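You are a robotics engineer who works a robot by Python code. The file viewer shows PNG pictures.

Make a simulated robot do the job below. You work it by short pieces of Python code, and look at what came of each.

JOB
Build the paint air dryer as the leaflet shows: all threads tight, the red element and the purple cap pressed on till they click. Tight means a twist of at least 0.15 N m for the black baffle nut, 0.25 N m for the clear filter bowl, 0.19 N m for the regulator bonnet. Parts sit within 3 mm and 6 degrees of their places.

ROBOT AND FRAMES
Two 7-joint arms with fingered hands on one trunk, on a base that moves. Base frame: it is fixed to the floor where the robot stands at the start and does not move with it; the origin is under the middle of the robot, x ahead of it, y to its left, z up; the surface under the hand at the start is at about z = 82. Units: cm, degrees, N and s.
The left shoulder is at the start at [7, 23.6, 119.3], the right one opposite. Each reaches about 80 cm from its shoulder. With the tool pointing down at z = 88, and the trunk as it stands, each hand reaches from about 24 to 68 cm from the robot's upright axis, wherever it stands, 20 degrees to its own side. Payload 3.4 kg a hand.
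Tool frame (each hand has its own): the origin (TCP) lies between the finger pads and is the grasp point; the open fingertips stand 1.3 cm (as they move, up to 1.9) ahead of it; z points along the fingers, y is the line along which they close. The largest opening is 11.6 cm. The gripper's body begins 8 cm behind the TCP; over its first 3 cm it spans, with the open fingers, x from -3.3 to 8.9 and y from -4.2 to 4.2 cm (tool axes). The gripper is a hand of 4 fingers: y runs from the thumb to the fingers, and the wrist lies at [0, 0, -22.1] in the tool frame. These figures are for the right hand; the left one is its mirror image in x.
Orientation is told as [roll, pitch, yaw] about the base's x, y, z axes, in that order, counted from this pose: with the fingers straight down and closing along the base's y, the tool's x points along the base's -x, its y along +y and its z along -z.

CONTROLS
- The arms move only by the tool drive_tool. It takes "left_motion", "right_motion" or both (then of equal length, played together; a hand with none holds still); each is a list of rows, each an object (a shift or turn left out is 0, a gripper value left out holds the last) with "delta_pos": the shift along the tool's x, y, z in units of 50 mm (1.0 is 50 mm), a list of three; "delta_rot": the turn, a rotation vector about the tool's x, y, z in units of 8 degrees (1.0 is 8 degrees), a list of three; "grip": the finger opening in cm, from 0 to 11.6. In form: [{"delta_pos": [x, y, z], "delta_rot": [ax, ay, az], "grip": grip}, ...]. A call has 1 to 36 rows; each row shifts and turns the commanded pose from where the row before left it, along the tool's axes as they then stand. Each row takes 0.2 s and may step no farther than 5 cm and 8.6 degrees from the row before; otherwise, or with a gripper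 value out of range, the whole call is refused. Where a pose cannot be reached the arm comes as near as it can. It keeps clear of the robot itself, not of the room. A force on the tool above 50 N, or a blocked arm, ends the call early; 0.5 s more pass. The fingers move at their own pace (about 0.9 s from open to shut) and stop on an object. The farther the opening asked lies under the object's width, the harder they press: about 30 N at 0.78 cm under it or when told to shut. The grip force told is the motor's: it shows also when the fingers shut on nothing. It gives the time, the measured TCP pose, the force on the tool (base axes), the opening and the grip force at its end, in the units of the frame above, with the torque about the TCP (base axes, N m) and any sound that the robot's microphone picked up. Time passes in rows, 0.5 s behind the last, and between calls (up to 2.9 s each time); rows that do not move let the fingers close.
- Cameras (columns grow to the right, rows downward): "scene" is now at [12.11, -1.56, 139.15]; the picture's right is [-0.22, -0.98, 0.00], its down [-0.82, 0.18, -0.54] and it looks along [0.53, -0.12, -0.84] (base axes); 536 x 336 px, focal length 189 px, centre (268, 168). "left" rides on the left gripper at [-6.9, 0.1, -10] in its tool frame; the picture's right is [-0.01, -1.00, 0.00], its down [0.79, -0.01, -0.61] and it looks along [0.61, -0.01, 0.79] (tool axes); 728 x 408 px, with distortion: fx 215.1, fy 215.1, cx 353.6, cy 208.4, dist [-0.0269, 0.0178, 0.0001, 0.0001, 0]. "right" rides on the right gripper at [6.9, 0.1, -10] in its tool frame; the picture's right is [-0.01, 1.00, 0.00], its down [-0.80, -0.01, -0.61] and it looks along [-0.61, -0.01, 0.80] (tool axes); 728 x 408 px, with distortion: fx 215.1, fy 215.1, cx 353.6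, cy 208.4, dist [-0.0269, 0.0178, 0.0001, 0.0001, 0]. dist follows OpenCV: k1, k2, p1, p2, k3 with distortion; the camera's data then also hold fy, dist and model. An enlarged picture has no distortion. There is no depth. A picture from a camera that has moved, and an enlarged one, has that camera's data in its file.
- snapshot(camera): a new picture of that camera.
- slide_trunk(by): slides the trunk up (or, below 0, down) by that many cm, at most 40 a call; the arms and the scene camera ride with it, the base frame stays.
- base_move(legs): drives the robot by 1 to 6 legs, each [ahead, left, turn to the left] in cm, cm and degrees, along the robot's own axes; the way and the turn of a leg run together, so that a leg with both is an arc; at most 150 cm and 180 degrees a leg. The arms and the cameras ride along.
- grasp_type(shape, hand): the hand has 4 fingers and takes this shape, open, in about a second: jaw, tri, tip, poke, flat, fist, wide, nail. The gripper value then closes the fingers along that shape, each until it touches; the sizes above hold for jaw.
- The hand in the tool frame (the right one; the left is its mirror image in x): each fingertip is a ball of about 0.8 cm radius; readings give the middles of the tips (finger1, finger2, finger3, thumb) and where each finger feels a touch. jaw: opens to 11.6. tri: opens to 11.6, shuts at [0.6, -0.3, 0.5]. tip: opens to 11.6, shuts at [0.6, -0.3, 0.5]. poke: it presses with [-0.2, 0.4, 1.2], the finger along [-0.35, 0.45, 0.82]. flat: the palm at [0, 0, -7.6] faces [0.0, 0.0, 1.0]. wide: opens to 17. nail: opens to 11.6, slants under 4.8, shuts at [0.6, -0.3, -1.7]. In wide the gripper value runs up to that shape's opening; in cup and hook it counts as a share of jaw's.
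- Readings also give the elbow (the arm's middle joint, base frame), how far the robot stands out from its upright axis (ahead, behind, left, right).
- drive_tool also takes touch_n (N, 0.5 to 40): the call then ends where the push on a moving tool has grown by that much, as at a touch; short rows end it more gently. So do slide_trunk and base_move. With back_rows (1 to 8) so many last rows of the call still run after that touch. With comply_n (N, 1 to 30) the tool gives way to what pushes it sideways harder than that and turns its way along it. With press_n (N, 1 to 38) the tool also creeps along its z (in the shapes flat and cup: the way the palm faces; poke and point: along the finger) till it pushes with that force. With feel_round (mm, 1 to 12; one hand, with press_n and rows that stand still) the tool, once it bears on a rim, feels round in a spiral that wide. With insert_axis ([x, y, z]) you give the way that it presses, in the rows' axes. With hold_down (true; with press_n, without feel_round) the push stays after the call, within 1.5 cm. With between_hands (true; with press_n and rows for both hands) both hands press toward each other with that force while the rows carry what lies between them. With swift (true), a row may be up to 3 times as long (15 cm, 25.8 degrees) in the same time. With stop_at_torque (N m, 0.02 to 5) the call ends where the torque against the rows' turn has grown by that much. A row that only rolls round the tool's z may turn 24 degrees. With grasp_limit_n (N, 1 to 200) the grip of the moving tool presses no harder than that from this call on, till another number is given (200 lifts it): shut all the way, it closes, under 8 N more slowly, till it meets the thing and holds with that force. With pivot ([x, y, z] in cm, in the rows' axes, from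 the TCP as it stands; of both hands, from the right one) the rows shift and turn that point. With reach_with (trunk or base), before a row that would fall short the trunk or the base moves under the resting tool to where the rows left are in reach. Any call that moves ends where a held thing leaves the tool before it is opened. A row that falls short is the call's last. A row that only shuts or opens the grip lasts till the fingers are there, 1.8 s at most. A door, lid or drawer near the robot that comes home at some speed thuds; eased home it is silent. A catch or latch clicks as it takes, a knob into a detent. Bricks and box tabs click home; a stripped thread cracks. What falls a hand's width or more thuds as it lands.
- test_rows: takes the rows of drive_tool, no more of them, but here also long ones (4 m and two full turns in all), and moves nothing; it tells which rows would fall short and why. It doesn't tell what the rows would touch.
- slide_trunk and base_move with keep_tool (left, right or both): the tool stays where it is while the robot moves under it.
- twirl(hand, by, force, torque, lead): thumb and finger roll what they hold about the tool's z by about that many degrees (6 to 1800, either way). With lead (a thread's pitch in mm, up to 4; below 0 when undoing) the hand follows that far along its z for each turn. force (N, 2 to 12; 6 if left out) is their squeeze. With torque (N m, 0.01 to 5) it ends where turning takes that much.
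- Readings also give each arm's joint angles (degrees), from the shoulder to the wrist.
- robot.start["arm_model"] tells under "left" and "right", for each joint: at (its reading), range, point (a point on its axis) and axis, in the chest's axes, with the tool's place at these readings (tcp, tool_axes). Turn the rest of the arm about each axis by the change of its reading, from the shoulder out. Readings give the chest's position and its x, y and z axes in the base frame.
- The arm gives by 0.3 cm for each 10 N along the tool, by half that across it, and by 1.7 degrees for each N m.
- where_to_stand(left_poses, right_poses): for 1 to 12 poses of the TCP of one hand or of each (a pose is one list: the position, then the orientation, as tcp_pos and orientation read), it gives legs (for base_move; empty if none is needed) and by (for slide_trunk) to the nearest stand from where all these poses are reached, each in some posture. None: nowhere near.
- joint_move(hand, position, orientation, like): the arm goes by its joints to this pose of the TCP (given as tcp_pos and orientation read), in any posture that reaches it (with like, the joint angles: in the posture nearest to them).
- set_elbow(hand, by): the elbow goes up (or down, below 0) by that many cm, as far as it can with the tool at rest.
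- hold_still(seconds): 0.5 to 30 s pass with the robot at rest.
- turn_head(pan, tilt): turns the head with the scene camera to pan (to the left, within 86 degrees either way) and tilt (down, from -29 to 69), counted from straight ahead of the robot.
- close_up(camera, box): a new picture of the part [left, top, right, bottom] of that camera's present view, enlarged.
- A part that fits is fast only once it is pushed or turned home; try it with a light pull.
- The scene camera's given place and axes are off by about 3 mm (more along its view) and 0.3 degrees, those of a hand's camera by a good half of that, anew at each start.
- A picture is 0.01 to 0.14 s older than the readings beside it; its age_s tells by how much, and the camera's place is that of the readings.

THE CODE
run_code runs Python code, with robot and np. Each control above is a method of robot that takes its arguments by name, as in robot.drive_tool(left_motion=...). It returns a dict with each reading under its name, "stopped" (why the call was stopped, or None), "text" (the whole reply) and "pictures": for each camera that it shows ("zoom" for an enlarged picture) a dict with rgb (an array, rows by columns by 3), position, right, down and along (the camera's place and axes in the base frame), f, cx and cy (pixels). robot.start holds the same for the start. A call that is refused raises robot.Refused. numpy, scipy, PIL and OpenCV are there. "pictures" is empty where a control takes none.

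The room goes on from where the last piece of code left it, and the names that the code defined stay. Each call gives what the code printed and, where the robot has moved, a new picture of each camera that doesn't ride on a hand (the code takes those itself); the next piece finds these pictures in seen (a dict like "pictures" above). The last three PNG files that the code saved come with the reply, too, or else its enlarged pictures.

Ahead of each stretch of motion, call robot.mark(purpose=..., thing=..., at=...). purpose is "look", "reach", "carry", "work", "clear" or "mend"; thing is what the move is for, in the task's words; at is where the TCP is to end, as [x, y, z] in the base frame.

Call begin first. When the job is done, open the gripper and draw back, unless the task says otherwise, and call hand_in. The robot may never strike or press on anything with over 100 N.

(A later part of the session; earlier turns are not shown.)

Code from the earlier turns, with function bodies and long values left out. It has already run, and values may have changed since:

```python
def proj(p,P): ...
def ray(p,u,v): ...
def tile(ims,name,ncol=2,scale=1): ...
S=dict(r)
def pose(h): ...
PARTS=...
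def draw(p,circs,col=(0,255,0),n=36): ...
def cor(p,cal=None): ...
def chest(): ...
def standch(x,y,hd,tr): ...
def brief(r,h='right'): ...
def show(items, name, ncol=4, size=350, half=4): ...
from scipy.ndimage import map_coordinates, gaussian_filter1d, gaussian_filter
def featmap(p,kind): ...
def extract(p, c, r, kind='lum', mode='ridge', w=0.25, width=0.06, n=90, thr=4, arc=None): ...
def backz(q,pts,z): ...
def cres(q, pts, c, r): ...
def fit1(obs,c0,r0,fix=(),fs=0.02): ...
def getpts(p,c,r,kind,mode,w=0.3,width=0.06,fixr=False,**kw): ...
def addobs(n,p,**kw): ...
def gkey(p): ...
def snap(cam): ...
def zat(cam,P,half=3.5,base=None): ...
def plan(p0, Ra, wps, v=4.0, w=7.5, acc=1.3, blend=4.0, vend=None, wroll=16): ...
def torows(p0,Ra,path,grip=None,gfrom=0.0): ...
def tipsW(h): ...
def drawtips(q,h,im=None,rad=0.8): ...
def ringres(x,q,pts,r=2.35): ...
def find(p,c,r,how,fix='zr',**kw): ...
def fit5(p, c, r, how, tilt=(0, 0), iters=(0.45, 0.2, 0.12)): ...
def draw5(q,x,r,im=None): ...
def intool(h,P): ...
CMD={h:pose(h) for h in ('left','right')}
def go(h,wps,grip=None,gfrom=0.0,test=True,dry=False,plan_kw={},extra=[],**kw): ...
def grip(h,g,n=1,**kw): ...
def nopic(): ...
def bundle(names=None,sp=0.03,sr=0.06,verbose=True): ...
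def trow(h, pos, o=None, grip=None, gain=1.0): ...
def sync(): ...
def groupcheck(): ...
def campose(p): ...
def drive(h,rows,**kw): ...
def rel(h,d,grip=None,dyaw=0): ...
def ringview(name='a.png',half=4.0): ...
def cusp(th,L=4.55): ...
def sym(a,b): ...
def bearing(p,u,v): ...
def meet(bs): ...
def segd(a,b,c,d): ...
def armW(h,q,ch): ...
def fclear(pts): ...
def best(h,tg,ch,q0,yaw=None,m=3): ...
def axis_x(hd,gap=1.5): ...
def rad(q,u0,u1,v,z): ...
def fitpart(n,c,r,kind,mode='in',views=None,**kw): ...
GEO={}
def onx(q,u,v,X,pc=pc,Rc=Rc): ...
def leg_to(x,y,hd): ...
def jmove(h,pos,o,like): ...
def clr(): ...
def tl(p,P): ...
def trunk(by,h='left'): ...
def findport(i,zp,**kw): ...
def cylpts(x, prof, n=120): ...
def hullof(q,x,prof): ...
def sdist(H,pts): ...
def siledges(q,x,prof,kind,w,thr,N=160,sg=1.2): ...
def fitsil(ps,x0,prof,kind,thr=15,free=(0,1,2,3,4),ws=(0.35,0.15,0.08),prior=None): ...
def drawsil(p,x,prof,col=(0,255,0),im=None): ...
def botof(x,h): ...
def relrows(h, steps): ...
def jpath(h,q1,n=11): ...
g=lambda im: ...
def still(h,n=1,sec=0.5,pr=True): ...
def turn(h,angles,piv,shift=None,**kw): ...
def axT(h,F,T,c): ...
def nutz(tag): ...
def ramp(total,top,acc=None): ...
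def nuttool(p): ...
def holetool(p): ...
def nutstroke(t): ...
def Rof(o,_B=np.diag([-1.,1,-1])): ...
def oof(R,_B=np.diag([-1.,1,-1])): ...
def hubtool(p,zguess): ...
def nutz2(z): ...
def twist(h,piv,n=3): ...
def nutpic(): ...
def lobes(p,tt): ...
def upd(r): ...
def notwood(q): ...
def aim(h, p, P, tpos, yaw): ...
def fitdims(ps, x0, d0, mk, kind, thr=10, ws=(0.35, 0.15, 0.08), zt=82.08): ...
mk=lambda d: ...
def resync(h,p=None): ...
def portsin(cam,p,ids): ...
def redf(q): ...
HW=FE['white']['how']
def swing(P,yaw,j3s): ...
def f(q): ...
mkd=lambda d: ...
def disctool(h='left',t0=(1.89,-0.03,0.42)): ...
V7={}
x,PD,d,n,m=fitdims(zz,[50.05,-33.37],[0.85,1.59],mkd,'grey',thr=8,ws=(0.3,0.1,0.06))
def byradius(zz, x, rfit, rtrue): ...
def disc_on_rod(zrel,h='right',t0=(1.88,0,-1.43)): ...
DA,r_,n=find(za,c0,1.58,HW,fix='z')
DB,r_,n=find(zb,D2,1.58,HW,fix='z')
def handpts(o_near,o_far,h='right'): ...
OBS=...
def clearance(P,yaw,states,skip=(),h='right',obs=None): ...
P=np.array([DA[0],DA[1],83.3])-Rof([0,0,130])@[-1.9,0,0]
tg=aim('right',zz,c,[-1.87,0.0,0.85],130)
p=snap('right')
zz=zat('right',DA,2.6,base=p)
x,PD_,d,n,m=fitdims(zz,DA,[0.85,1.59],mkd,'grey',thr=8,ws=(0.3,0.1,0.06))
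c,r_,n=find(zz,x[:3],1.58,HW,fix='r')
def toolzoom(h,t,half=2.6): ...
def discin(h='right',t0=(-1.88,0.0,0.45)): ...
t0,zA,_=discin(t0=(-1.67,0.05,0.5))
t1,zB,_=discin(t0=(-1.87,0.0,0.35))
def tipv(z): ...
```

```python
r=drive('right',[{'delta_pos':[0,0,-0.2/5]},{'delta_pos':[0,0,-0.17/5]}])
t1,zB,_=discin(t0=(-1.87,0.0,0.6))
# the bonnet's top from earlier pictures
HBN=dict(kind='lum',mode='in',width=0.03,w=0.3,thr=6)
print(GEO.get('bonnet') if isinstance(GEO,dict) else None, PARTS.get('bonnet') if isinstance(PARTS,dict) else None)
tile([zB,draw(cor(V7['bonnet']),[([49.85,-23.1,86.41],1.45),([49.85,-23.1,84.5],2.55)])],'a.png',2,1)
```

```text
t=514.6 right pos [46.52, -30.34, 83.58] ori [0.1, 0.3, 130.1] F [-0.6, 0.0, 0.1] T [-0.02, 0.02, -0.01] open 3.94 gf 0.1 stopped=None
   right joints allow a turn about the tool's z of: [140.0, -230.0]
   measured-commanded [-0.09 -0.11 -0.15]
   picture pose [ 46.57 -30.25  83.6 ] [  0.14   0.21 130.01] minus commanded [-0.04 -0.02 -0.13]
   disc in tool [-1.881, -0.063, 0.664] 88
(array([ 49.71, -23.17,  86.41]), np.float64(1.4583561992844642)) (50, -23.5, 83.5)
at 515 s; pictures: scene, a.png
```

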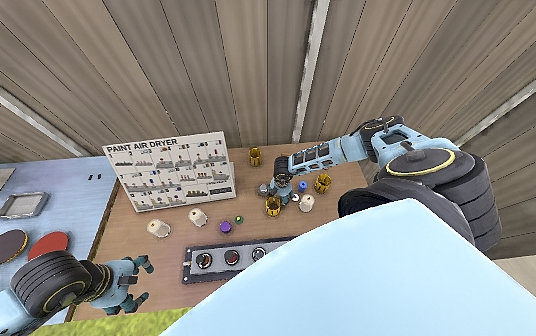

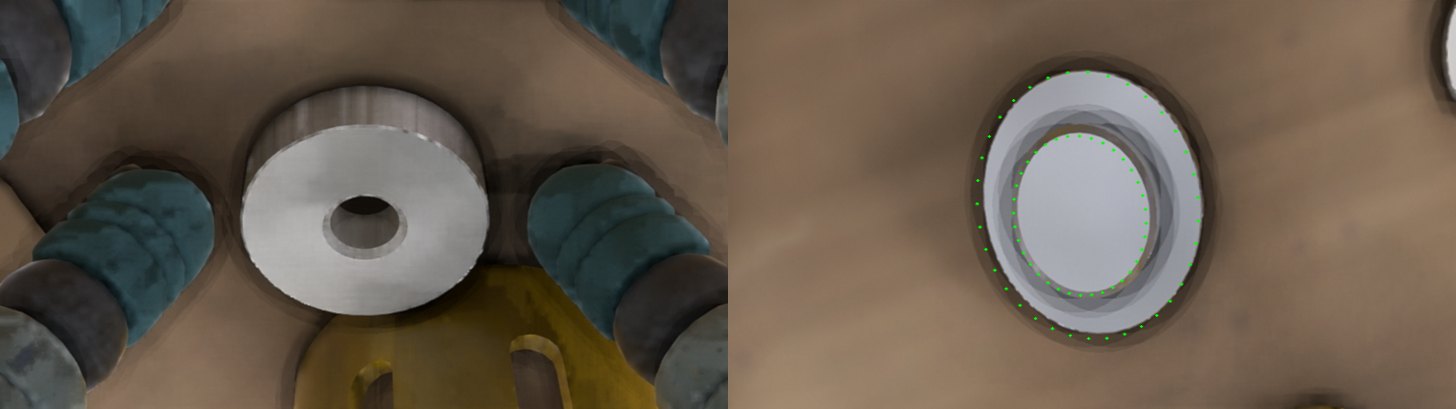

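```python
r=drive('right',[{'delta_pos':[0,-0.05/5,0.15/5]},{},{},{'grip':0.6}],grasp_limit_n=7,press_n=2)
t1,zA,_=discin(t0=(-1.88,0.0,0.5))
assert abs(t1[2]-0.5)<0.12 and S['right_gripper_force']>3
p0=CMD['right'][0].copy(); b=p0+[4.46,5.58,0]
r=go('right',[(p0+[0.7,-0.3,5.3],130),(b+[0,0,5.4],130),(b+[0,0,4.45],130)],plan_kw=dict(v=2.2,blend=1.5),extra=[{'delta_pos':[0,0,0.15/5]}]*3,touch_n=None) if False else go('right',[(p0+[0.7,-0.3,5.5],130),(b+[0,0,5.6],130),(b+[0,0,4.45],130)],plan_kw=dict(v=2.2,blend=1.2),extra=[{'delta_pos':[0,0,0.15/5]}]*3)
t2,zB,_=discin(t0=(-1.88,0.0,0.2))
tile([zA,zB],'a.png',2,1)
```

```text
t=516.0 right pos [46.6, -30.28, 83.37] ori [0.1, 0.2, 130.2] F [-1.3, -1.4, 1.9] T [0.04, 0.09, -0.02] open 2.39 gf 6.8 stopped=None
   right_mean force: [-0.16, -0.25, 3.45]
   right_touch: [-, [-1.82, 1.63, 0.69], [-1.81, -1.54, 0.5], -]
   right joints allow a turn about the tool's z of: [170.0, -230.0]
   picture pose [ 46.62 -30.12  83.5 ] [  0.15   0.12 129.92] minus commanded [-0.03  0.08  0.13]
   disc in tool [-1.869, -0.049, 0.514] 67
t=520.0 right pos [51.08, -24.53, 87.45] ori [-0.1, -0.7, 130.1] F [-2.2, -0.3, 7.1] T [0.1, 0.09, -0.01] open 2.25 gf 6.6 stopped=None
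   right_touch: [-, [-1.89, 1.64, 0.46], [-1.8, -1.51, 0.41], -]
   right joints allow a turn about the tool's z of: [170.0, -210.0]
   measured-commanded [-0.03  0.09  0.08]
   picture pose [ 51.02 -24.62  87.47] [ -0.02  -0.73 129.98] minus commanded [-0.09 -0.    0.1 ]
   disc in tool [-1.948, -0.021, 0.38] 73
at 521 s; pictures: scene, a.png
```

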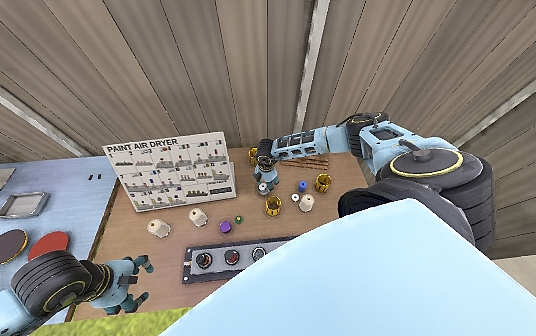

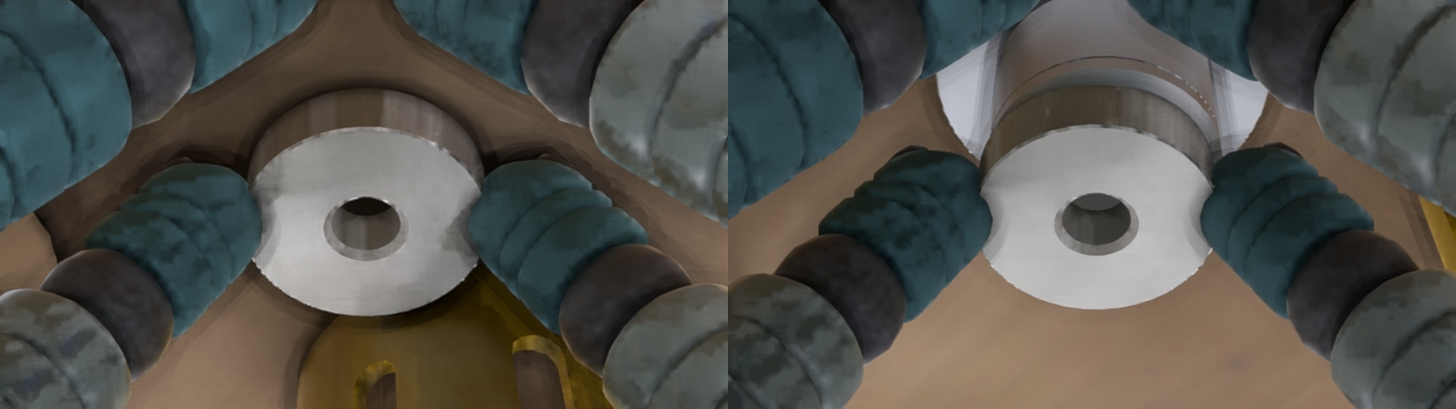

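```python
r=drive('right',[{'delta_pos':[-0.04/5,0,0.1/5]}]*3,touch_n=10)
t2,zB,_=discin(t0=(-1.9,0.0,0.2))
tile([zB],'a.png',2,1)
```

```text
t=524.4 right pos [51.14, -24.5, 87.35] ori [0.0, -0.7, 130.1] F [-0.8, -1.6, 7.7] T [0.12, 0.11, 0.04] open 2.27 gf 7.2 stopped=None
   right_touch: [-, [-1.89, 1.61, 0.32], [-1.76, -1.47, 0.37], -]
   right joints allow a turn about the tool's z of: [170.0, -210.0]
   measured-commanded [0.11 0.03 0.28]
   picture pose [ 50.92 -24.59  87.37] [  0.02  -0.77 130.02] minus commanded [-0.11 -0.06  0.3 ]
   disc in tool [-1.936, -0.016, 0.173] 78
at 525 s; pictures: scene, a.png
```

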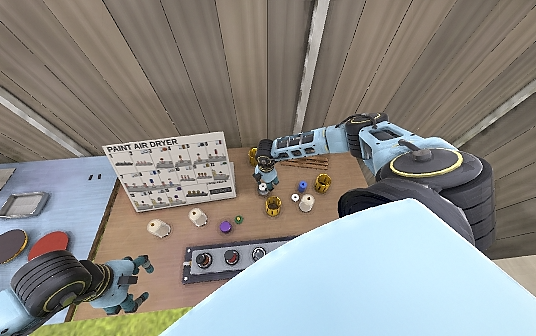

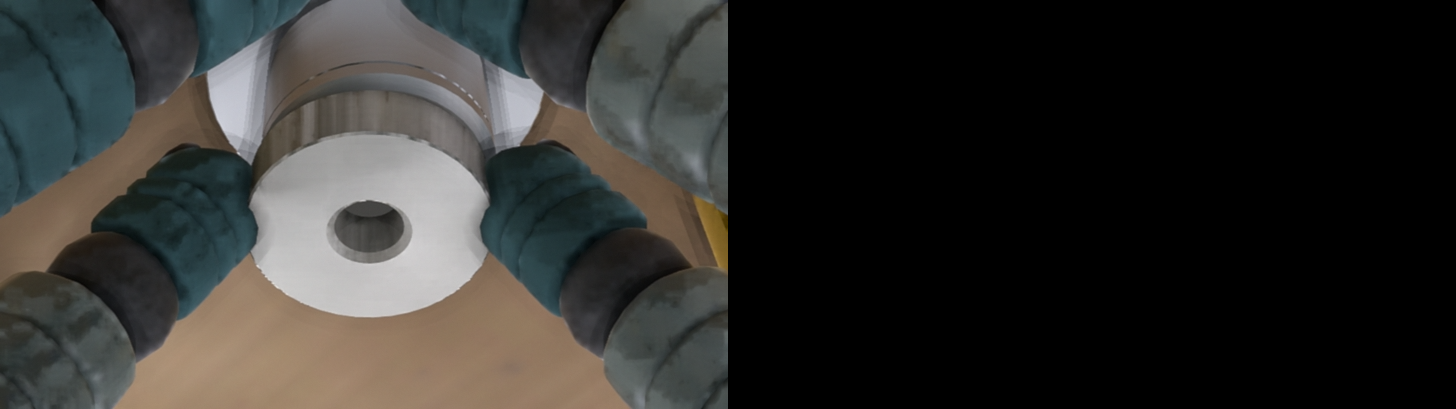

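```python
robot.mark(purpose='carry',thing='white disc',at=[23.04,-21.34,89.8])
p0=CMD['right'][0].copy()
r=go('right',[(p0+[0,0,6],128),([36,-22.5,97.5],108),([23.04,-21.34,97.6],90),([23.04,-21.34,96.4],90)],plan_kw=dict(v=3.5,acc=1.0,blend=3))
assert S['right_gripper_force']>2 and not r['stopped']
t2,zB,_=discin(t0=(-1.93,0.0,0.2))
r=disc_on_rod(88.75,t0=(t2[0],t2[1],t2[2]))
zl=zat('left',[23.04,-19.41,91],4); pr=snap('right'); tile([zl,pr],'b.png',2,1)
```

```text
t=529.1 right pos [23.15, -21.33, 96.55] ori [0.3, -0.1, 89.8] F [-0.4, -0.7, -0.4] T [0.01, 0.02, -0.01] open 2.25 gf 7.4 stopped=None
   right_touch: [-, [-1.86, 1.51, 0.33], [-1.75, -1.62, 0.4], -]
   right joints allow a turn about the tool's z of: [70.0, -340.0]
   measured-commanded [0.11 0.01 0.15]
   picture pose [ 23.05 -21.34  96.55] [ 0.4  -0.13 89.85] minus commanded [0.01 0.   0.15]
   disc in tool [-1.964, -0.033, 0.367] 70
   disc [ 23.08 -19.36  96.19] 68 tool [-1.97 -0.03  0.37]
   ports [ 0.04 -0.01  0.  ] 36 [0.08 0.03 0.  ] 62
   shift [ 0.03 -0.06  0.  ]
t=535.2 right pos [23.06, -21.42, 95.03] ori [0.3, -0.2, 89.8] F [0.2, -0.5, -0.6] T [0.01, 0.02, 0.03] open 2.24 gf 6.9 stopped=stopped in row 8 (right hand): the force on the tool changed by as much as was asked; the commanded pose now lies on the row's line, as far along as the tool got
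   right_touch: [-, [-1.94, 1.47, 0.45], [-1.78, -1.61, 0.52], -]
   right joints allow a turn about the tool's z of: [70.0, -340.0]
   stopped in row 8 (right hand): the force on the tool changed by as much as was asked; the commanded pose now lies on the row's line, as far along as the tool got
   picture pose [ 23.07 -21.39  95.19] [ 0.39 -0.29 89.8 ] minus commanded [0.01 0.03 0.16]
at 537 s; pictures: scene, a.png, b.png
```

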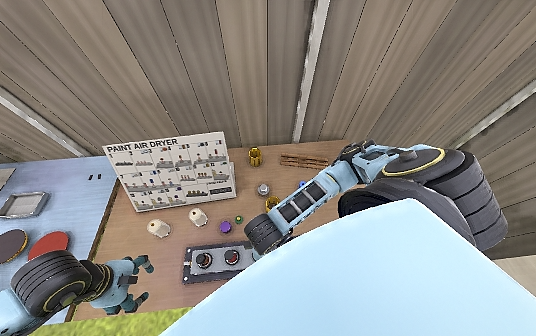

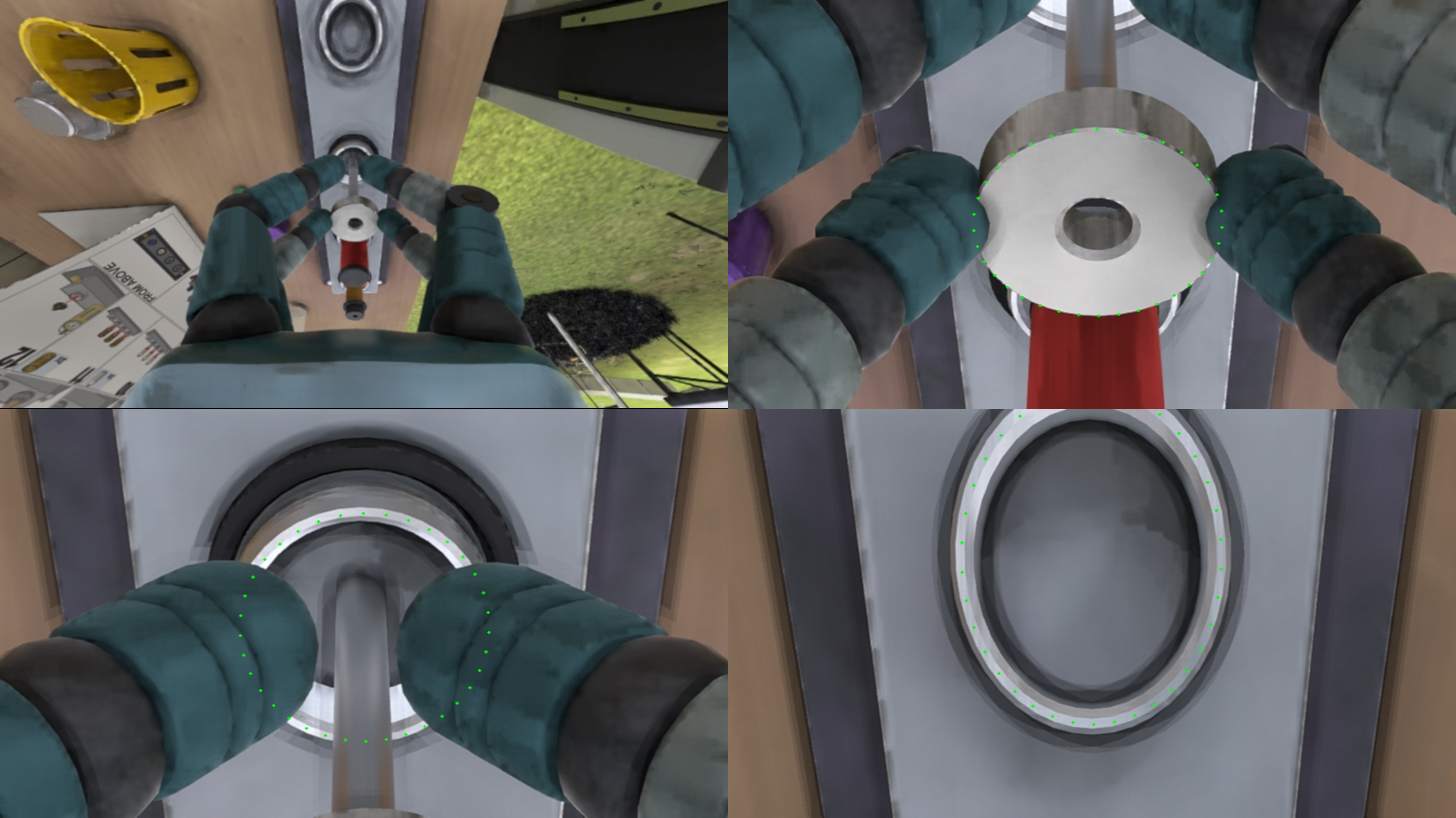

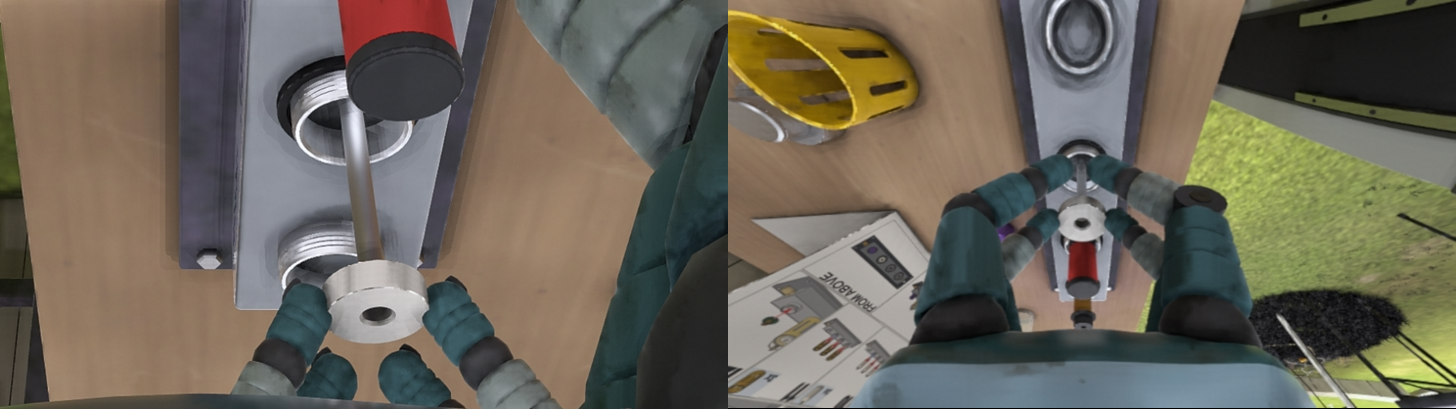

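```python
z=toolzoom('right',(-1.95,0,0.35)); pc,Rc=campose(z)
x,n=fit5(z,pc+Rc@[-1.95,-0.03,0.37],1.58,{**HW,'thr':10},iters=(0.45,0.2,0.1)); print(x,n,tl(z,x[:3]))
zl=zat('left',[23.04,-19.41,94],2.0)
portsin('right',snap('right'),(2,3))
tile([drawsil(z,x,PD),zl],'a.png',2,1)
```

```text
[ 23.18 -19.43  94.84  -0.18   1.1 ] 72 [-1.96 -0.08  0.35]
   right port 2 [ 23.17 -19.49  88.28] off [ 0.12 -0.06  0.  ] 47
   right port 3 [ 23.16 -28.95  88.27] off [ 0.11 -0.01  0.  ] 61
at 541 s; pictures: a.png
```

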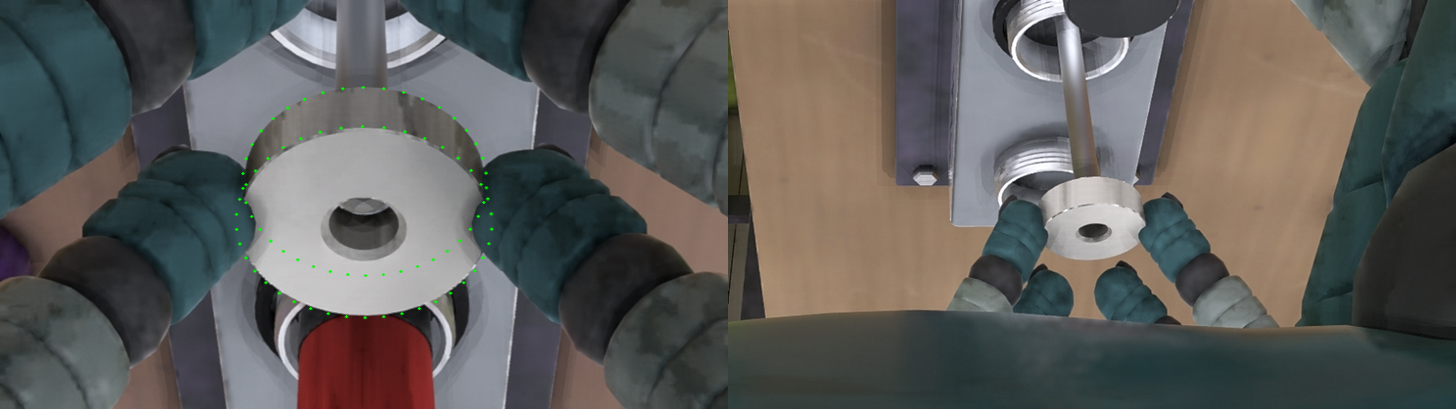

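```python
r=drive('right',relrows('right',[[0,-0.03,-0.3]]+[[0,0,-0.5]]*9+[[0,0,-0.3],[0,0,-0.1]]),touch_n=4.5)
z=toolzoom('right',(-1.95,0,0.8),3.0); zl=zat('left',[23.04,-19.41,90],3.0)
tile([z,zl],'a.png',2,1)
```

```text
t=545.5 right pos [23.06, -21.5, 90.0] ori [0.5, -0.2, 89.9] F [-0.2, 0.0, 0.4] T [-0.03, 0.01, 0.03] open 2.24 gf 6.9 stopped=None
   right_touch: [-, [-1.87, 1.49, 0.44], [-1.81, -1.68, 0.49], -]
   right joints allow a turn about the tool's z of: [70.0, -330.0]
   measured-commanded [ 0.   -0.05  0.17]
   picture pose [ 22.99 -21.43  90.02] [ 0.44 -0.26 89.87] minus commanded [-0.07  0.02  0.19]
at 547 s; pictures: scene, a.png
```

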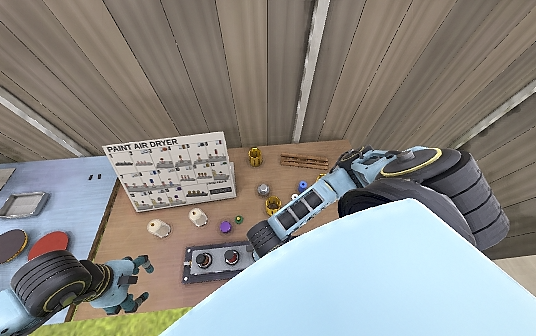

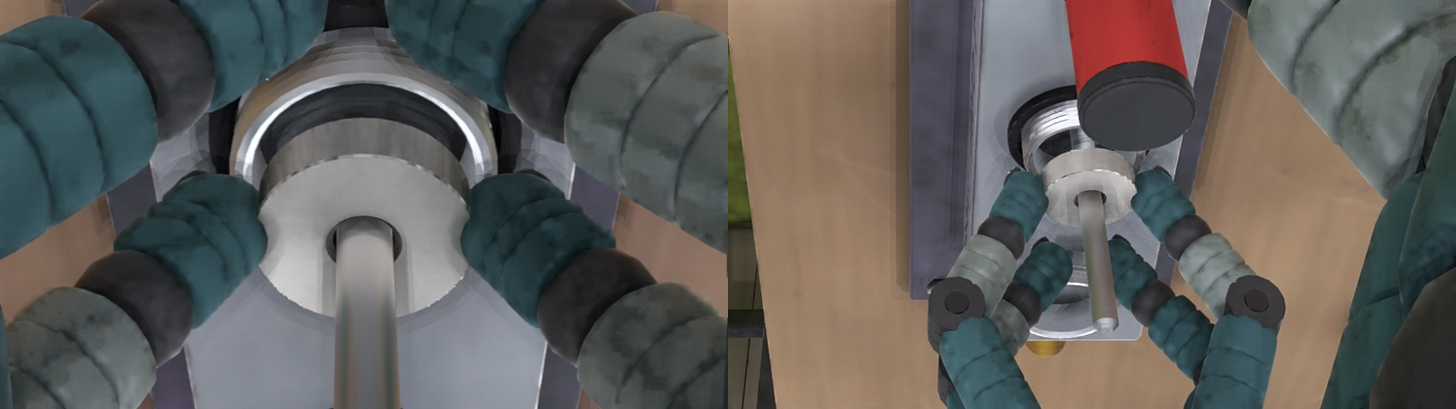

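```python
r=drive('right',[{'delta_pos':[0,0,0.22/5]},{'grip':4.3}])
z=toolzoom('right',(-1.95,0,1.8),3.0); zl=zat('left',[23.04,-19.41,89],3.0)
tile([z,zl],'a.png',2,1)
del OBS['dA']
res=[]
for yaw in range(20,200,5):
    P=np.array([49.06,-40.53,86.4])-Rof([0,0,yaw])@[1.9,0,0]; res.append((yaw,clearance(P,yaw,[(4.3,4.3),(2.6,1.5),(2.6,0)],('blue',))))
print(res)
```

```text
t=550.4 right pos [23.06, -21.47, 89.73] ori [0.5, -0.2, 89.9] F [-0.2, -1.5, 0.2] T [0.01, -0.01, 0.02] open 4.32 gf 0.1 stopped=None
   right joints allow a turn about the tool's z of: [70.0, -330.0]
   measured-commanded [ 0.   -0.02  0.12]
   picture pose [ 23.05 -21.35  89.72] [ 0.38 -0.26 89.81] minus commanded [-0.    0.09  0.11]
[(20, (1.23, 'guardB')), (25, (1.44, 'guardB')), (30, (1.69, 'guardB')), (35, (1.96, 'guardB')), (40, (2.26, 'guardB')), (45, (2.06, 'bowlC')), (50, (1.68, 'bowlC')), (55, (1.32, 'bowlC')), (60, (0.98, 'bowlC')), (65, (0.67, 'bowlC')), (70, (0.4, 'bowlC')), (75, (0.17, 'bowlC')), (80, (0.01, 'bowlC')), (85, (-0.09, 'bowlC')), (90, (-0.11, 'bowlC')), (95, (-0.06, 'bowlC')), (100, (0.06, 'bowlC')), (105, (-0.06, 'bowlC')), (110, (-0.48, 'bowlC')), (115, (-0.82, 'bowlC')), (120, (-1.06, 'bowlC')), (125, (-1.24, 'bowlC')), (130, (-1.25, 'bowlC')), (135, (-1.23, 'bowlC')), (140, (-1.03, 'bowlC')), (145, (-0.73, 'bowlC')), (150, (-0.36, 'bowlC')), (155, (-0.08, 'bowlC')), (160, (0.22, 'bowlC')), (165, (0.56, 'bowlC')), (170, (0.87, 'bowlC')), (175, (0.95, 'guardB')), (180, (0.9, 'guardB')), (185, (0.9, 'guardB')), (190, (0.79, 'bowlC')), (195, (0.43, 'bowlC'))]
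at 550 s; pictures: scene, a.png
```

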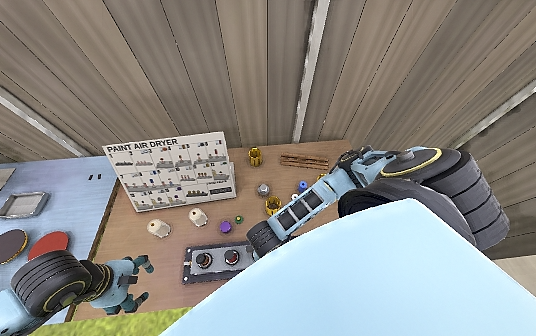

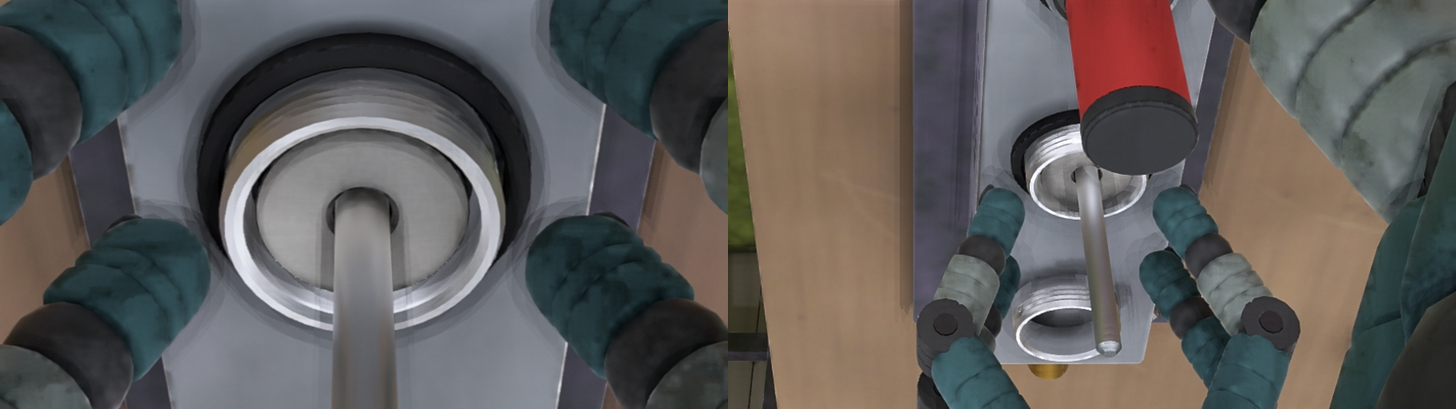

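```python
robot.mark(purpose='reach',thing='blue cylinder',at=[50.3,-39.1,86.4])
resync('right')
P=np.array([49.08,-40.53,86.4])-Rof([0,0,50])@[1.9,0,0]
r=go('right',[(CMD['right'][0]+[0,0,8],90),([36,-29,97.5],72),(P+[0,0,10.5],50),(P+[0,0,3.6],50)],plan_kw=dict(v=4,blend=2.5))
p=snap('right'); zz=zat('right',[49.06,-40.53,85],3.5,base=p)
x,PBL,d,n,m=fitdims(zz,[49.08,-40.53],[4.86,1.6],mkd,'blue',thr=12); print(x,d,n,m,tl(zz,x[:3]))
tile([p,drawsil(zz,x,PBL)],'a.png',2,1)
```

```text
t=553.9 right pos [50.44, -39.17, 90.18] ori [0.0, -0.2, 50.1] F [-0.3, -0.2, -0.3] T [0.01, -0.02, 0.02] open 4.36 gf 0.0 stopped=None
   right joints allow a turn about the tool's z of: [70.0, -280.0]
   measured-commanded [ 0.14 -0.1   0.18]
   picture pose [ 50.45 -39.07  90.21] [ 0.11 -0.22 50.09] minus commanded [0.14 0.   0.21]
[ 49.18 -40.59  86.98   0.     0.  ] [4.9 1.6] 153 158 [ 1.99 -0.01  3.22]
at 554 s; pictures: scene, a.png
```

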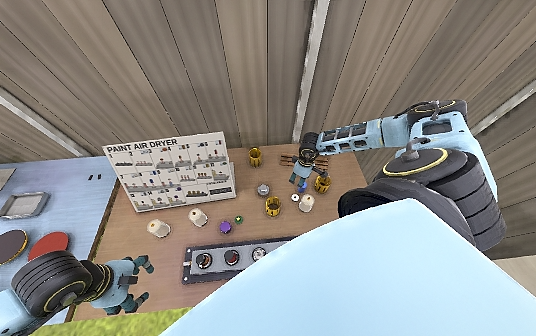

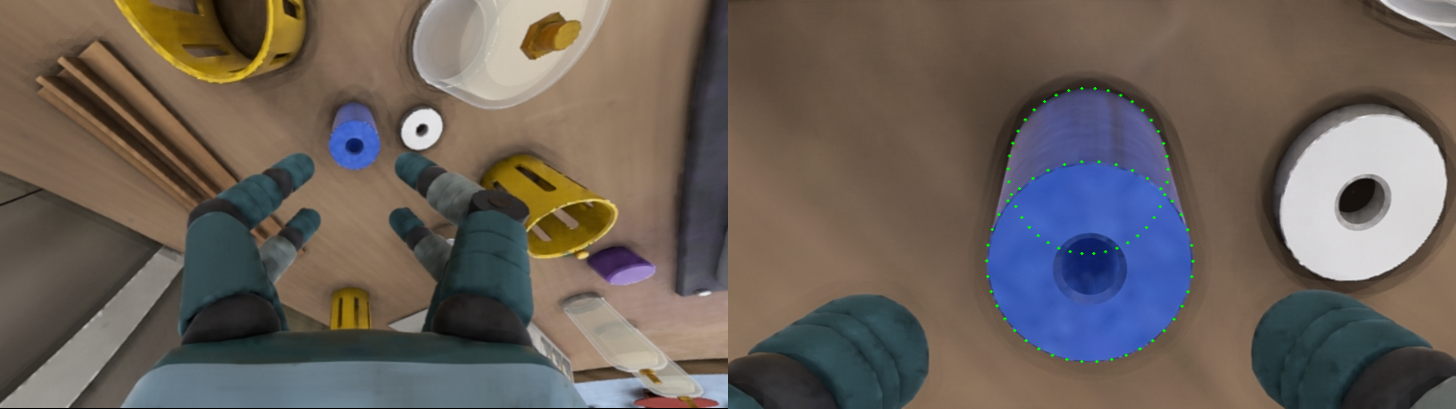

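```python
tg=aim('right',zz,x,[1.87,0.0,-0.7],50)
r=go('right',[(tg+[0,0,2.5],50),(tg,50)],plan_kw=dict(v=1.6,blend=0.8),touch_n=4)
def bluein(t0,free=(0,1)):
    z=toolzoom('right',np.array(t0)+[0,0,1.8],3.5); pc,Rc=campose(z)
    x,n,m=fitsil(z,pc+Rc@np.array(t0),PBL,'blue',free=free,thr=12); print('   blue',x,n,m,'tool',tl(z,x[:3])); return x,z
z=toolzoom('right',[1.87,0,1.1],3.5)
x,_,d,n,m=fitdims(z,x,[4.9,1.6],mkd,'blue',thr=12); t=tl(z,byradius(z,x,d[1],1.6)); print(d,n,m,t)
assert abs(t[0]-1.87)<0.3 and abs(t[1])<0.3
r=drive('right',[{'delta_pos':[(t[0]-1.87)/5,t[1]/5,0]},{'grip':0.6}],grasp_limit_n=9)
x,z=bluein((1.87,0,t[2])); TB=tl(z,x[:3]); i0=drawsil(z,x,PBL)
robot.mark(purpose='carry',thing='blue cylinder',at=[23.04,-17.54,92.1])
p0=CMD['right'][0].copy(); zt=95.5+4.9+TB[2]
r=go('right',[(p0+[0,0,9],53),([36,-27,zt+0.8],72),([23.04,-17.54,zt+0.9],90),([23.04,-17.54,zt],90)],plan_kw=dict(v=3.5,acc=1.0,blend=3))
x,z=bluein(TB,free=(0,1,3,4)); p=snap('right'); portsin('right',p,(2,3)); print('foot',botof(x,4.9))
zl=zat('left',[23.04,-19.41,95],4)
tile([i0,drawsil(z,x,PBL),p,zl],'a.png',2,1)
```

```text
t=555.9 right pos [50.53, -39.2, 86.14] ori [0.0, -0.2, 50.1] F [-0.1, 0.6, -1.2] T [-0.02, -0.01, -0.02] open 4.36 gf 0.0 stopped=None
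   right joints allow a turn about the tool's z of: [70.0, -280.0]
   measured-commanded [ 0.29 -0.04  0.07]
   picture pose [ 50.38 -39.18  86.13] [ 0.14 -0.18 50.05] minus commanded [ 0.14 -0.01  0.06]
[4.87 1.58] 155 158 [ 1.89  0.09 -0.73]
t=557.0 right pos [50.31, -39.06, 86.22] ori [0.1, -0.2, 50.2] F [-0.2, -1.1, -0.3] T [0.01, 0.01, 0.0] open 2.41 gf 8.8 stopped=None
   right_touch: [[1.77, 1.53, 0.48], -, -, [1.89, -1.5, 0.38]]
   right joints allow a turn about the tool's z of: [70.0, -280.0]
   measured-commanded [0.16 0.06 0.15]
   picture pose [ 50.28 -39.1   86.27] [ 0.19 -0.26 50.18] minus commanded [0.13 0.02 0.2 ]
   blue [ 49.06 -40.59  86.99   0.     0.  ] 141 155 tool [ 1.92 -0.02 -0.73]
t=560.9 right pos [23.04, -17.53, 99.79] ori [-0.1, -0.3, 90.1] F [-0.3, 0.1, -0.5] T [0.01, -0.02, 0.0] open 2.20 gf 9.4 stopped=None
   right_touch: [[1.83, 1.67, 0.57], -, -, [1.94, -1.47, 0.33]]
   right joints allow a turn about the tool's z of: [70.0, -350.0]
   measured-commanded [0.   0.01 0.12]
   picture pose [ 22.98 -17.36  99.75] [-0.26 -0.26 90.12] minus commanded [-0.06  0.18  0.08]
   blue [ 22.95 -19.33 100.47   0.81  -0.97] 125 141 tool [ 1.97  0.04 -0.73]
   right port 2 [ 23.11 -19.27  88.28] off [0.06 0.16 0.  ] 48
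Traceback (most recent call last):
  File "code163", line 9, in portsin
    c,n=findport(i,zat(cam,FE['port%d'%i]['c'],3.0,base=p)); d=c-FE['port%d'%i]['c']; print('  ',cam,'port',i,c,'off',d,n); o.append(d)
        ~~~~~~~~^^^^^^^^^^^^^^^^^^^^^^^^^^^^^^^^^^^^^^^^^^^
  File "code103", line 5, in findport
    c2,_,ok=fit1([(zp,pts)],c,f['r'],'zr',0.03)
            ~~~~^^^^^^^^^^^^^^^^^^^^^^^^^^^^^^^
  File "code26", line 43, in fit1
    s=least_squares(f,x0[free],loss='soft_l1',f_scale=fs*2); s=least_squares(f,s.x,loss='cauchy',f_scale=fs)
  File "code26", line 42, in f
    return np.concatenate([cres(q,pts,x[:3],x[3]) for q,pts in qs])
           ~~~~~~~~~~~~~~^^^^^^^^^^^^^^^^^^^^^^^^^^^^^^^^^^^^^^^^^^
ValueError: need at least one array to concatenate
at 561 s; pictures: scene, 1278_zoom.png, 1280_zoom.png, 1281_zoom.png
```

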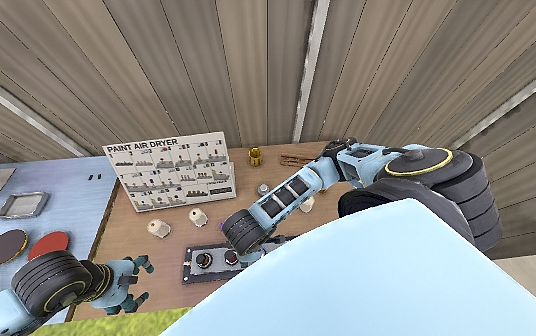

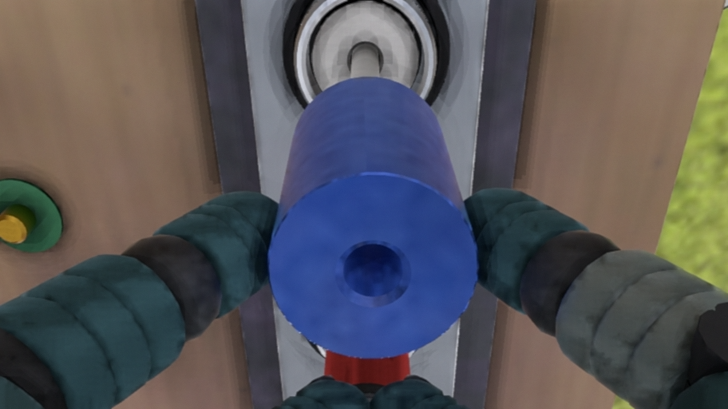

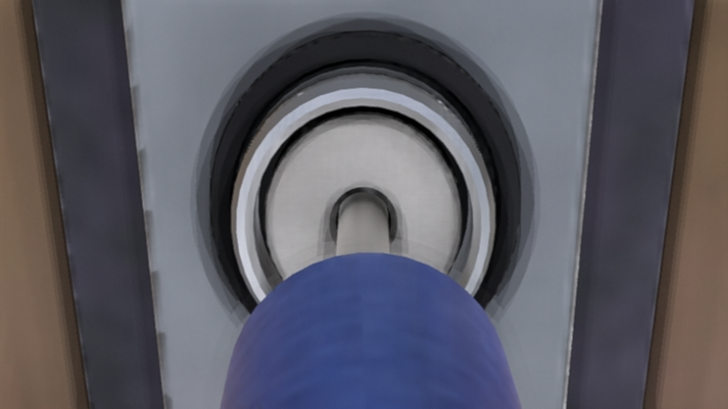

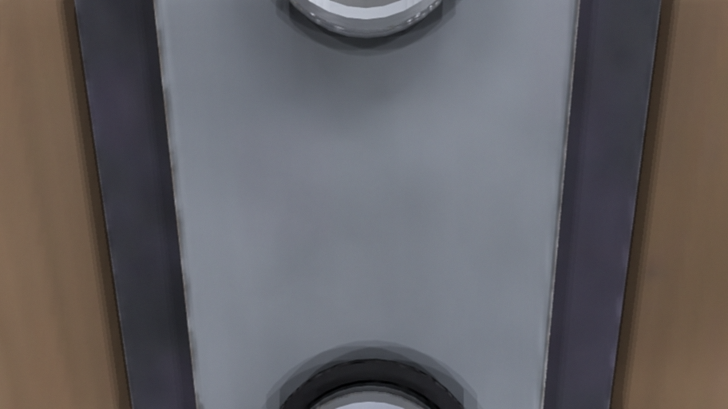

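```python
z0_=pose('right')[0][2]
r=drive('right',relrows('right',[[0.08,-0.01,-0.3],[0,0,-0.4],[0,0,-0.3],[0,0,-0.3],[0,0,-0.4]]+[[0,0,-0.5]]*11+[[0,0,-0.25],[0,0,-0.15],[0,0,-0.1],[0,0,-0.1]]),touch_n=4)
print('down',z0_-pose('right')[0][2])
z=toolzoom('right',[1.9,0,1.1],3.5); zl=zat('left',[23.04,-19.41,91],4)
tile([z,zl],'a.png',2,1)
```

```text
t=565.3 right pos [23.11, -17.54, 91.94] ori [-0.1, -0.2, 90.2] F [1.3, -0.7, 2.8] T [-0.06, -0.01, 0.01] open 2.20 gf 9.1 stopped=None
   right_touch: [[1.8, 1.65, 0.56], -, -, [1.92, -1.54, 0.41]]
   right joints allow a turn about the tool's z of: [70.0, -340.0]
   picture pose [ 23.09 -17.54  92.11] [-0.29 -0.35 90.05] minus commanded [-0.03  0.01  0.24]
down 7.8500000000000085
at 565 s; pictures: scene, a.png
```

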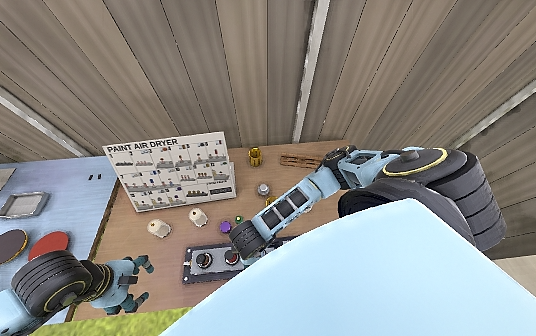

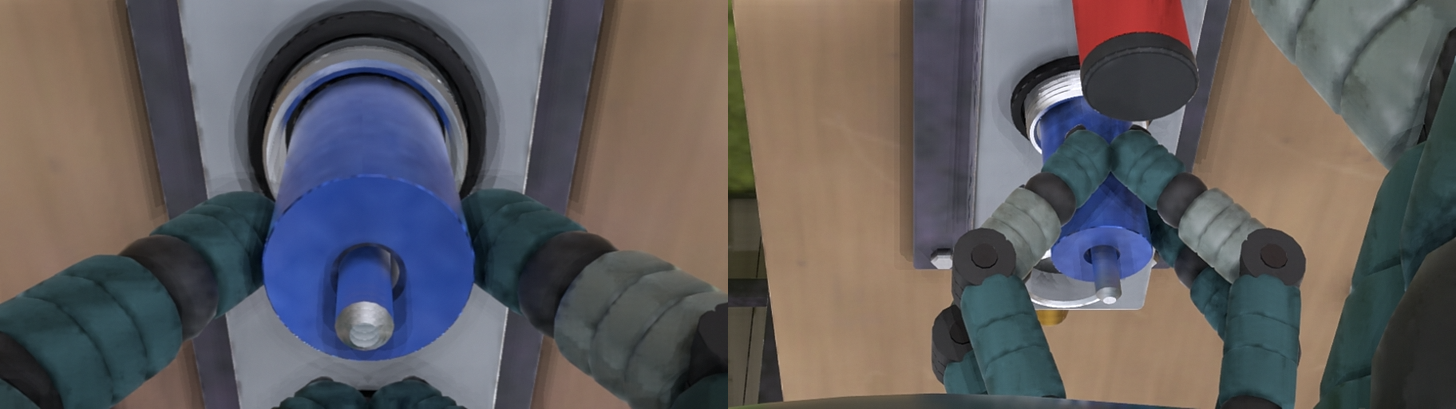

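```python
del OBS['blue']
res=[]
for yaw in range(20,200,5):
    P=np.array([DB[0],DB[1],83.3])-Rof([0,0,yaw])@[1.9,0,0]; res.append((yaw,clearance(P,yaw,[(3.9,3.9),(2.6,1.5),(2.6,0)],('dB',))))
print(res)
yb=max([r for r in res if r[0]<=110],key=lambda r:r[1][0])[0]; print(yb)
robot.mark(purpose='clear',thing='blue cylinder',at=[23.1,-17.5,97])
r=grip('right',4.0); resync('right')
robot.mark(purpose='reach',thing='white disc',at=[46.3,-35.4,83.3])
P=np.array([DB[0],DB[1],83.3])-Rof([0,0,yb])@[1.9,0,0]
r=go('right',[(CMD['right'][0]+[0,0,5.5],90),([36,-27,97.5],(90+yb)/2),(P+[0,0,13],yb),(P+[0,0,3.2],yb)],plan_kw=dict(v=4,blend=2.0))
p=snap('right'); zz=zat('right',DB,3.0,base=p)
c,r_,n=find(zz,DB,1.58,HW,fix='r'); print(c,r_,n,tl(zz,c)); zl=zat('left',[23.04,-19.41,91],4)
tile([p,draw(cor(zz),[(c,r_)]),zl],'a.png',2,1)
```

```text
[(20, (-0.7, 'bowlC')), (25, (-0.7, 'bowlC')), (30, (-0.7, 'bowlC')), (35, (-0.7, 'bowlC')), (40, (-0.7, 'bowlC')), (45, (-0.7, 'bowlC')), (50, (-0.7, 'bowlC')), (55, (-0.7, 'bowlC')), (60, (-0.7, 'bowlC')), (65, (-0.58, 'bowlC')), (70, (-0.22, 'bowlC')), (75, (0.19, 'bowlC')), (80, (0.42, 'bowlC')), (85, (0.1, 'bowlC')), (90, (-0.26, 'bowlC')), (95, (-0.64, 'bowlC')), (100, (-1.03, 'bowlC')), (105, (-1.41, 'bowlC')), (110, (-1.77, 'bowlC')), (115, (-2.11, 'bowlC')), (120, (-2.4, 'bowlC')), (125, (-2.6, 'bowlC')), (130, (-2.66, 'bowlC')), (135, (-2.56, 'bowlC')), (140, (-2.33, 'bowlC')), (145, (-2.02, 'bowlC')), (150, (-1.76, 'bowlC')), (155, (-2.24, 'bowlC')), (160, (-2.71, 'bowlC')), (165, (-3.16, 'bowlC')), (170, (-3.43, 'bowlC')), (175, (-3.55, 'bowlC')), (180, (-3.24, 'bowlC')), (185, (-3.0, 'bowlC')), (190, (-2.65, 'bowlC')), (195, (-2.24, 'bowlC'))]
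80
t=567.3 right pos [23.18, -17.53, 91.85] ori [-0.1, -0.2, 90.2] F [0.7, -0.5, 0.6] T [0.08, -0.02, 0.01] open 3.96 gf 0.0 stopped=None
   right_mean force: [0.31, 0.04, 0.86]
   right joints allow a turn about the tool's z of: [70.0, -340.0]
   picture pose [ 23.04 -17.59  91.88] [-0.17 -0.2  90.05] minus commanded [-0.08 -0.04  0.02]
t=570.6 right pos [45.65, -35.42, 86.63] ori [-0.1, -0.2, 80.0] F [-0.6, 0.9, 0.3] T [0.0, 0.0, 0.0] open 3.93 gf 0.1 stopped=None
   right joints allow a turn about the tool's z of: [90.0, -280.0]
   measured-commanded [ 0.11 -0.38  0.13]
   picture pose [ 45.57 -35.19  86.6 ] [-0.09 -0.11 79.93] minus commanded [ 0.03 -0.15  0.1 ]
[ 45.18 -36.79  82.86] 1.58 90 [1.66 0.11 3.74]
at 571 s; pictures: scene, a.png
```

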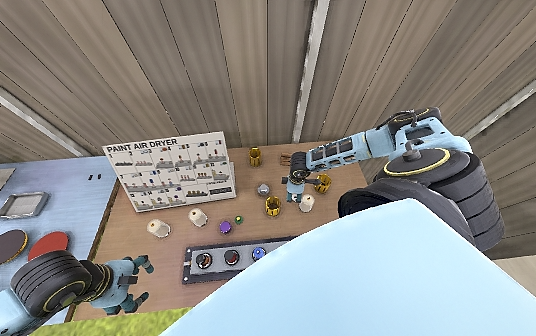

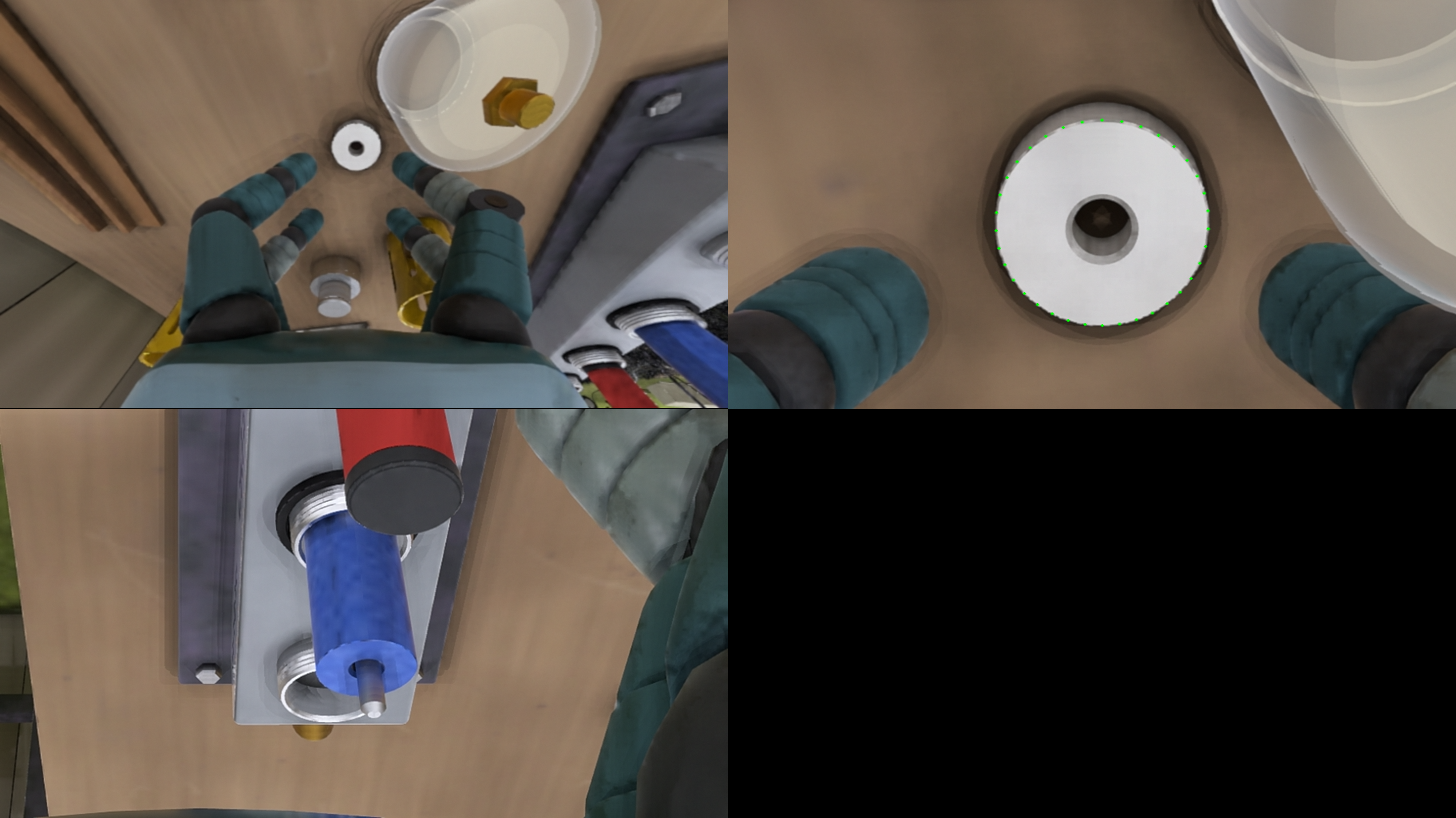

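```python
zb_=zat('right',[49.75,-23.15,85],3.2,base=p); cb,rb,nb=find(zb_,[49.75,-23.15,86.41],1.45,HBN,fix='z'); print('bonnet',cb,rb,nb)
cd,_,_=find(zz,c,1.58,HW,fix='zr'); cd,_,_=find(zz,[c[0],c[1],82.92],1.58,HW,fix='zr'); DBON=cb-cd; print(DBON)
tg=aim('right',zz,c,[1.87,0.0,0.72],80)
r=go('right',[(tg+[0,0,2.0],80),(tg,80)],plan_kw=dict(v=1.2,blend=0.6),touch_n=2.5)
t1,zA,_=discin(t0=(1.87,0.0,0.72)); p=snap('right')
tile([p,zA,draw(cor(zb_),[(cb,rb)])],'a.png',2,1)
```

```text
bonnet [ 49.74 -23.3   86.41] 1.4403798707499147 61
[ 4.57 13.52  3.49]
t=572.3 right pos [45.42, -35.11, 83.4] ori [-0.1, -0.2, 80.0] F [-0.2, -0.2, -0.4] T [0.01, 0.01, -0.03] open 3.93 gf 0.0 stopped=None
   right joints allow a turn about the tool's z of: [90.0, -280.0]
   measured-commanded [-0.06 -0.3  -0.08]
   picture pose [ 45.38 -35.07  83.54] [-0.11 -0.05 79.99] minus commanded [-0.09 -0.26  0.06]
   disc in tool [1.938, -0.112, 0.664] 90
at 572 s; pictures: scene, a.png
```

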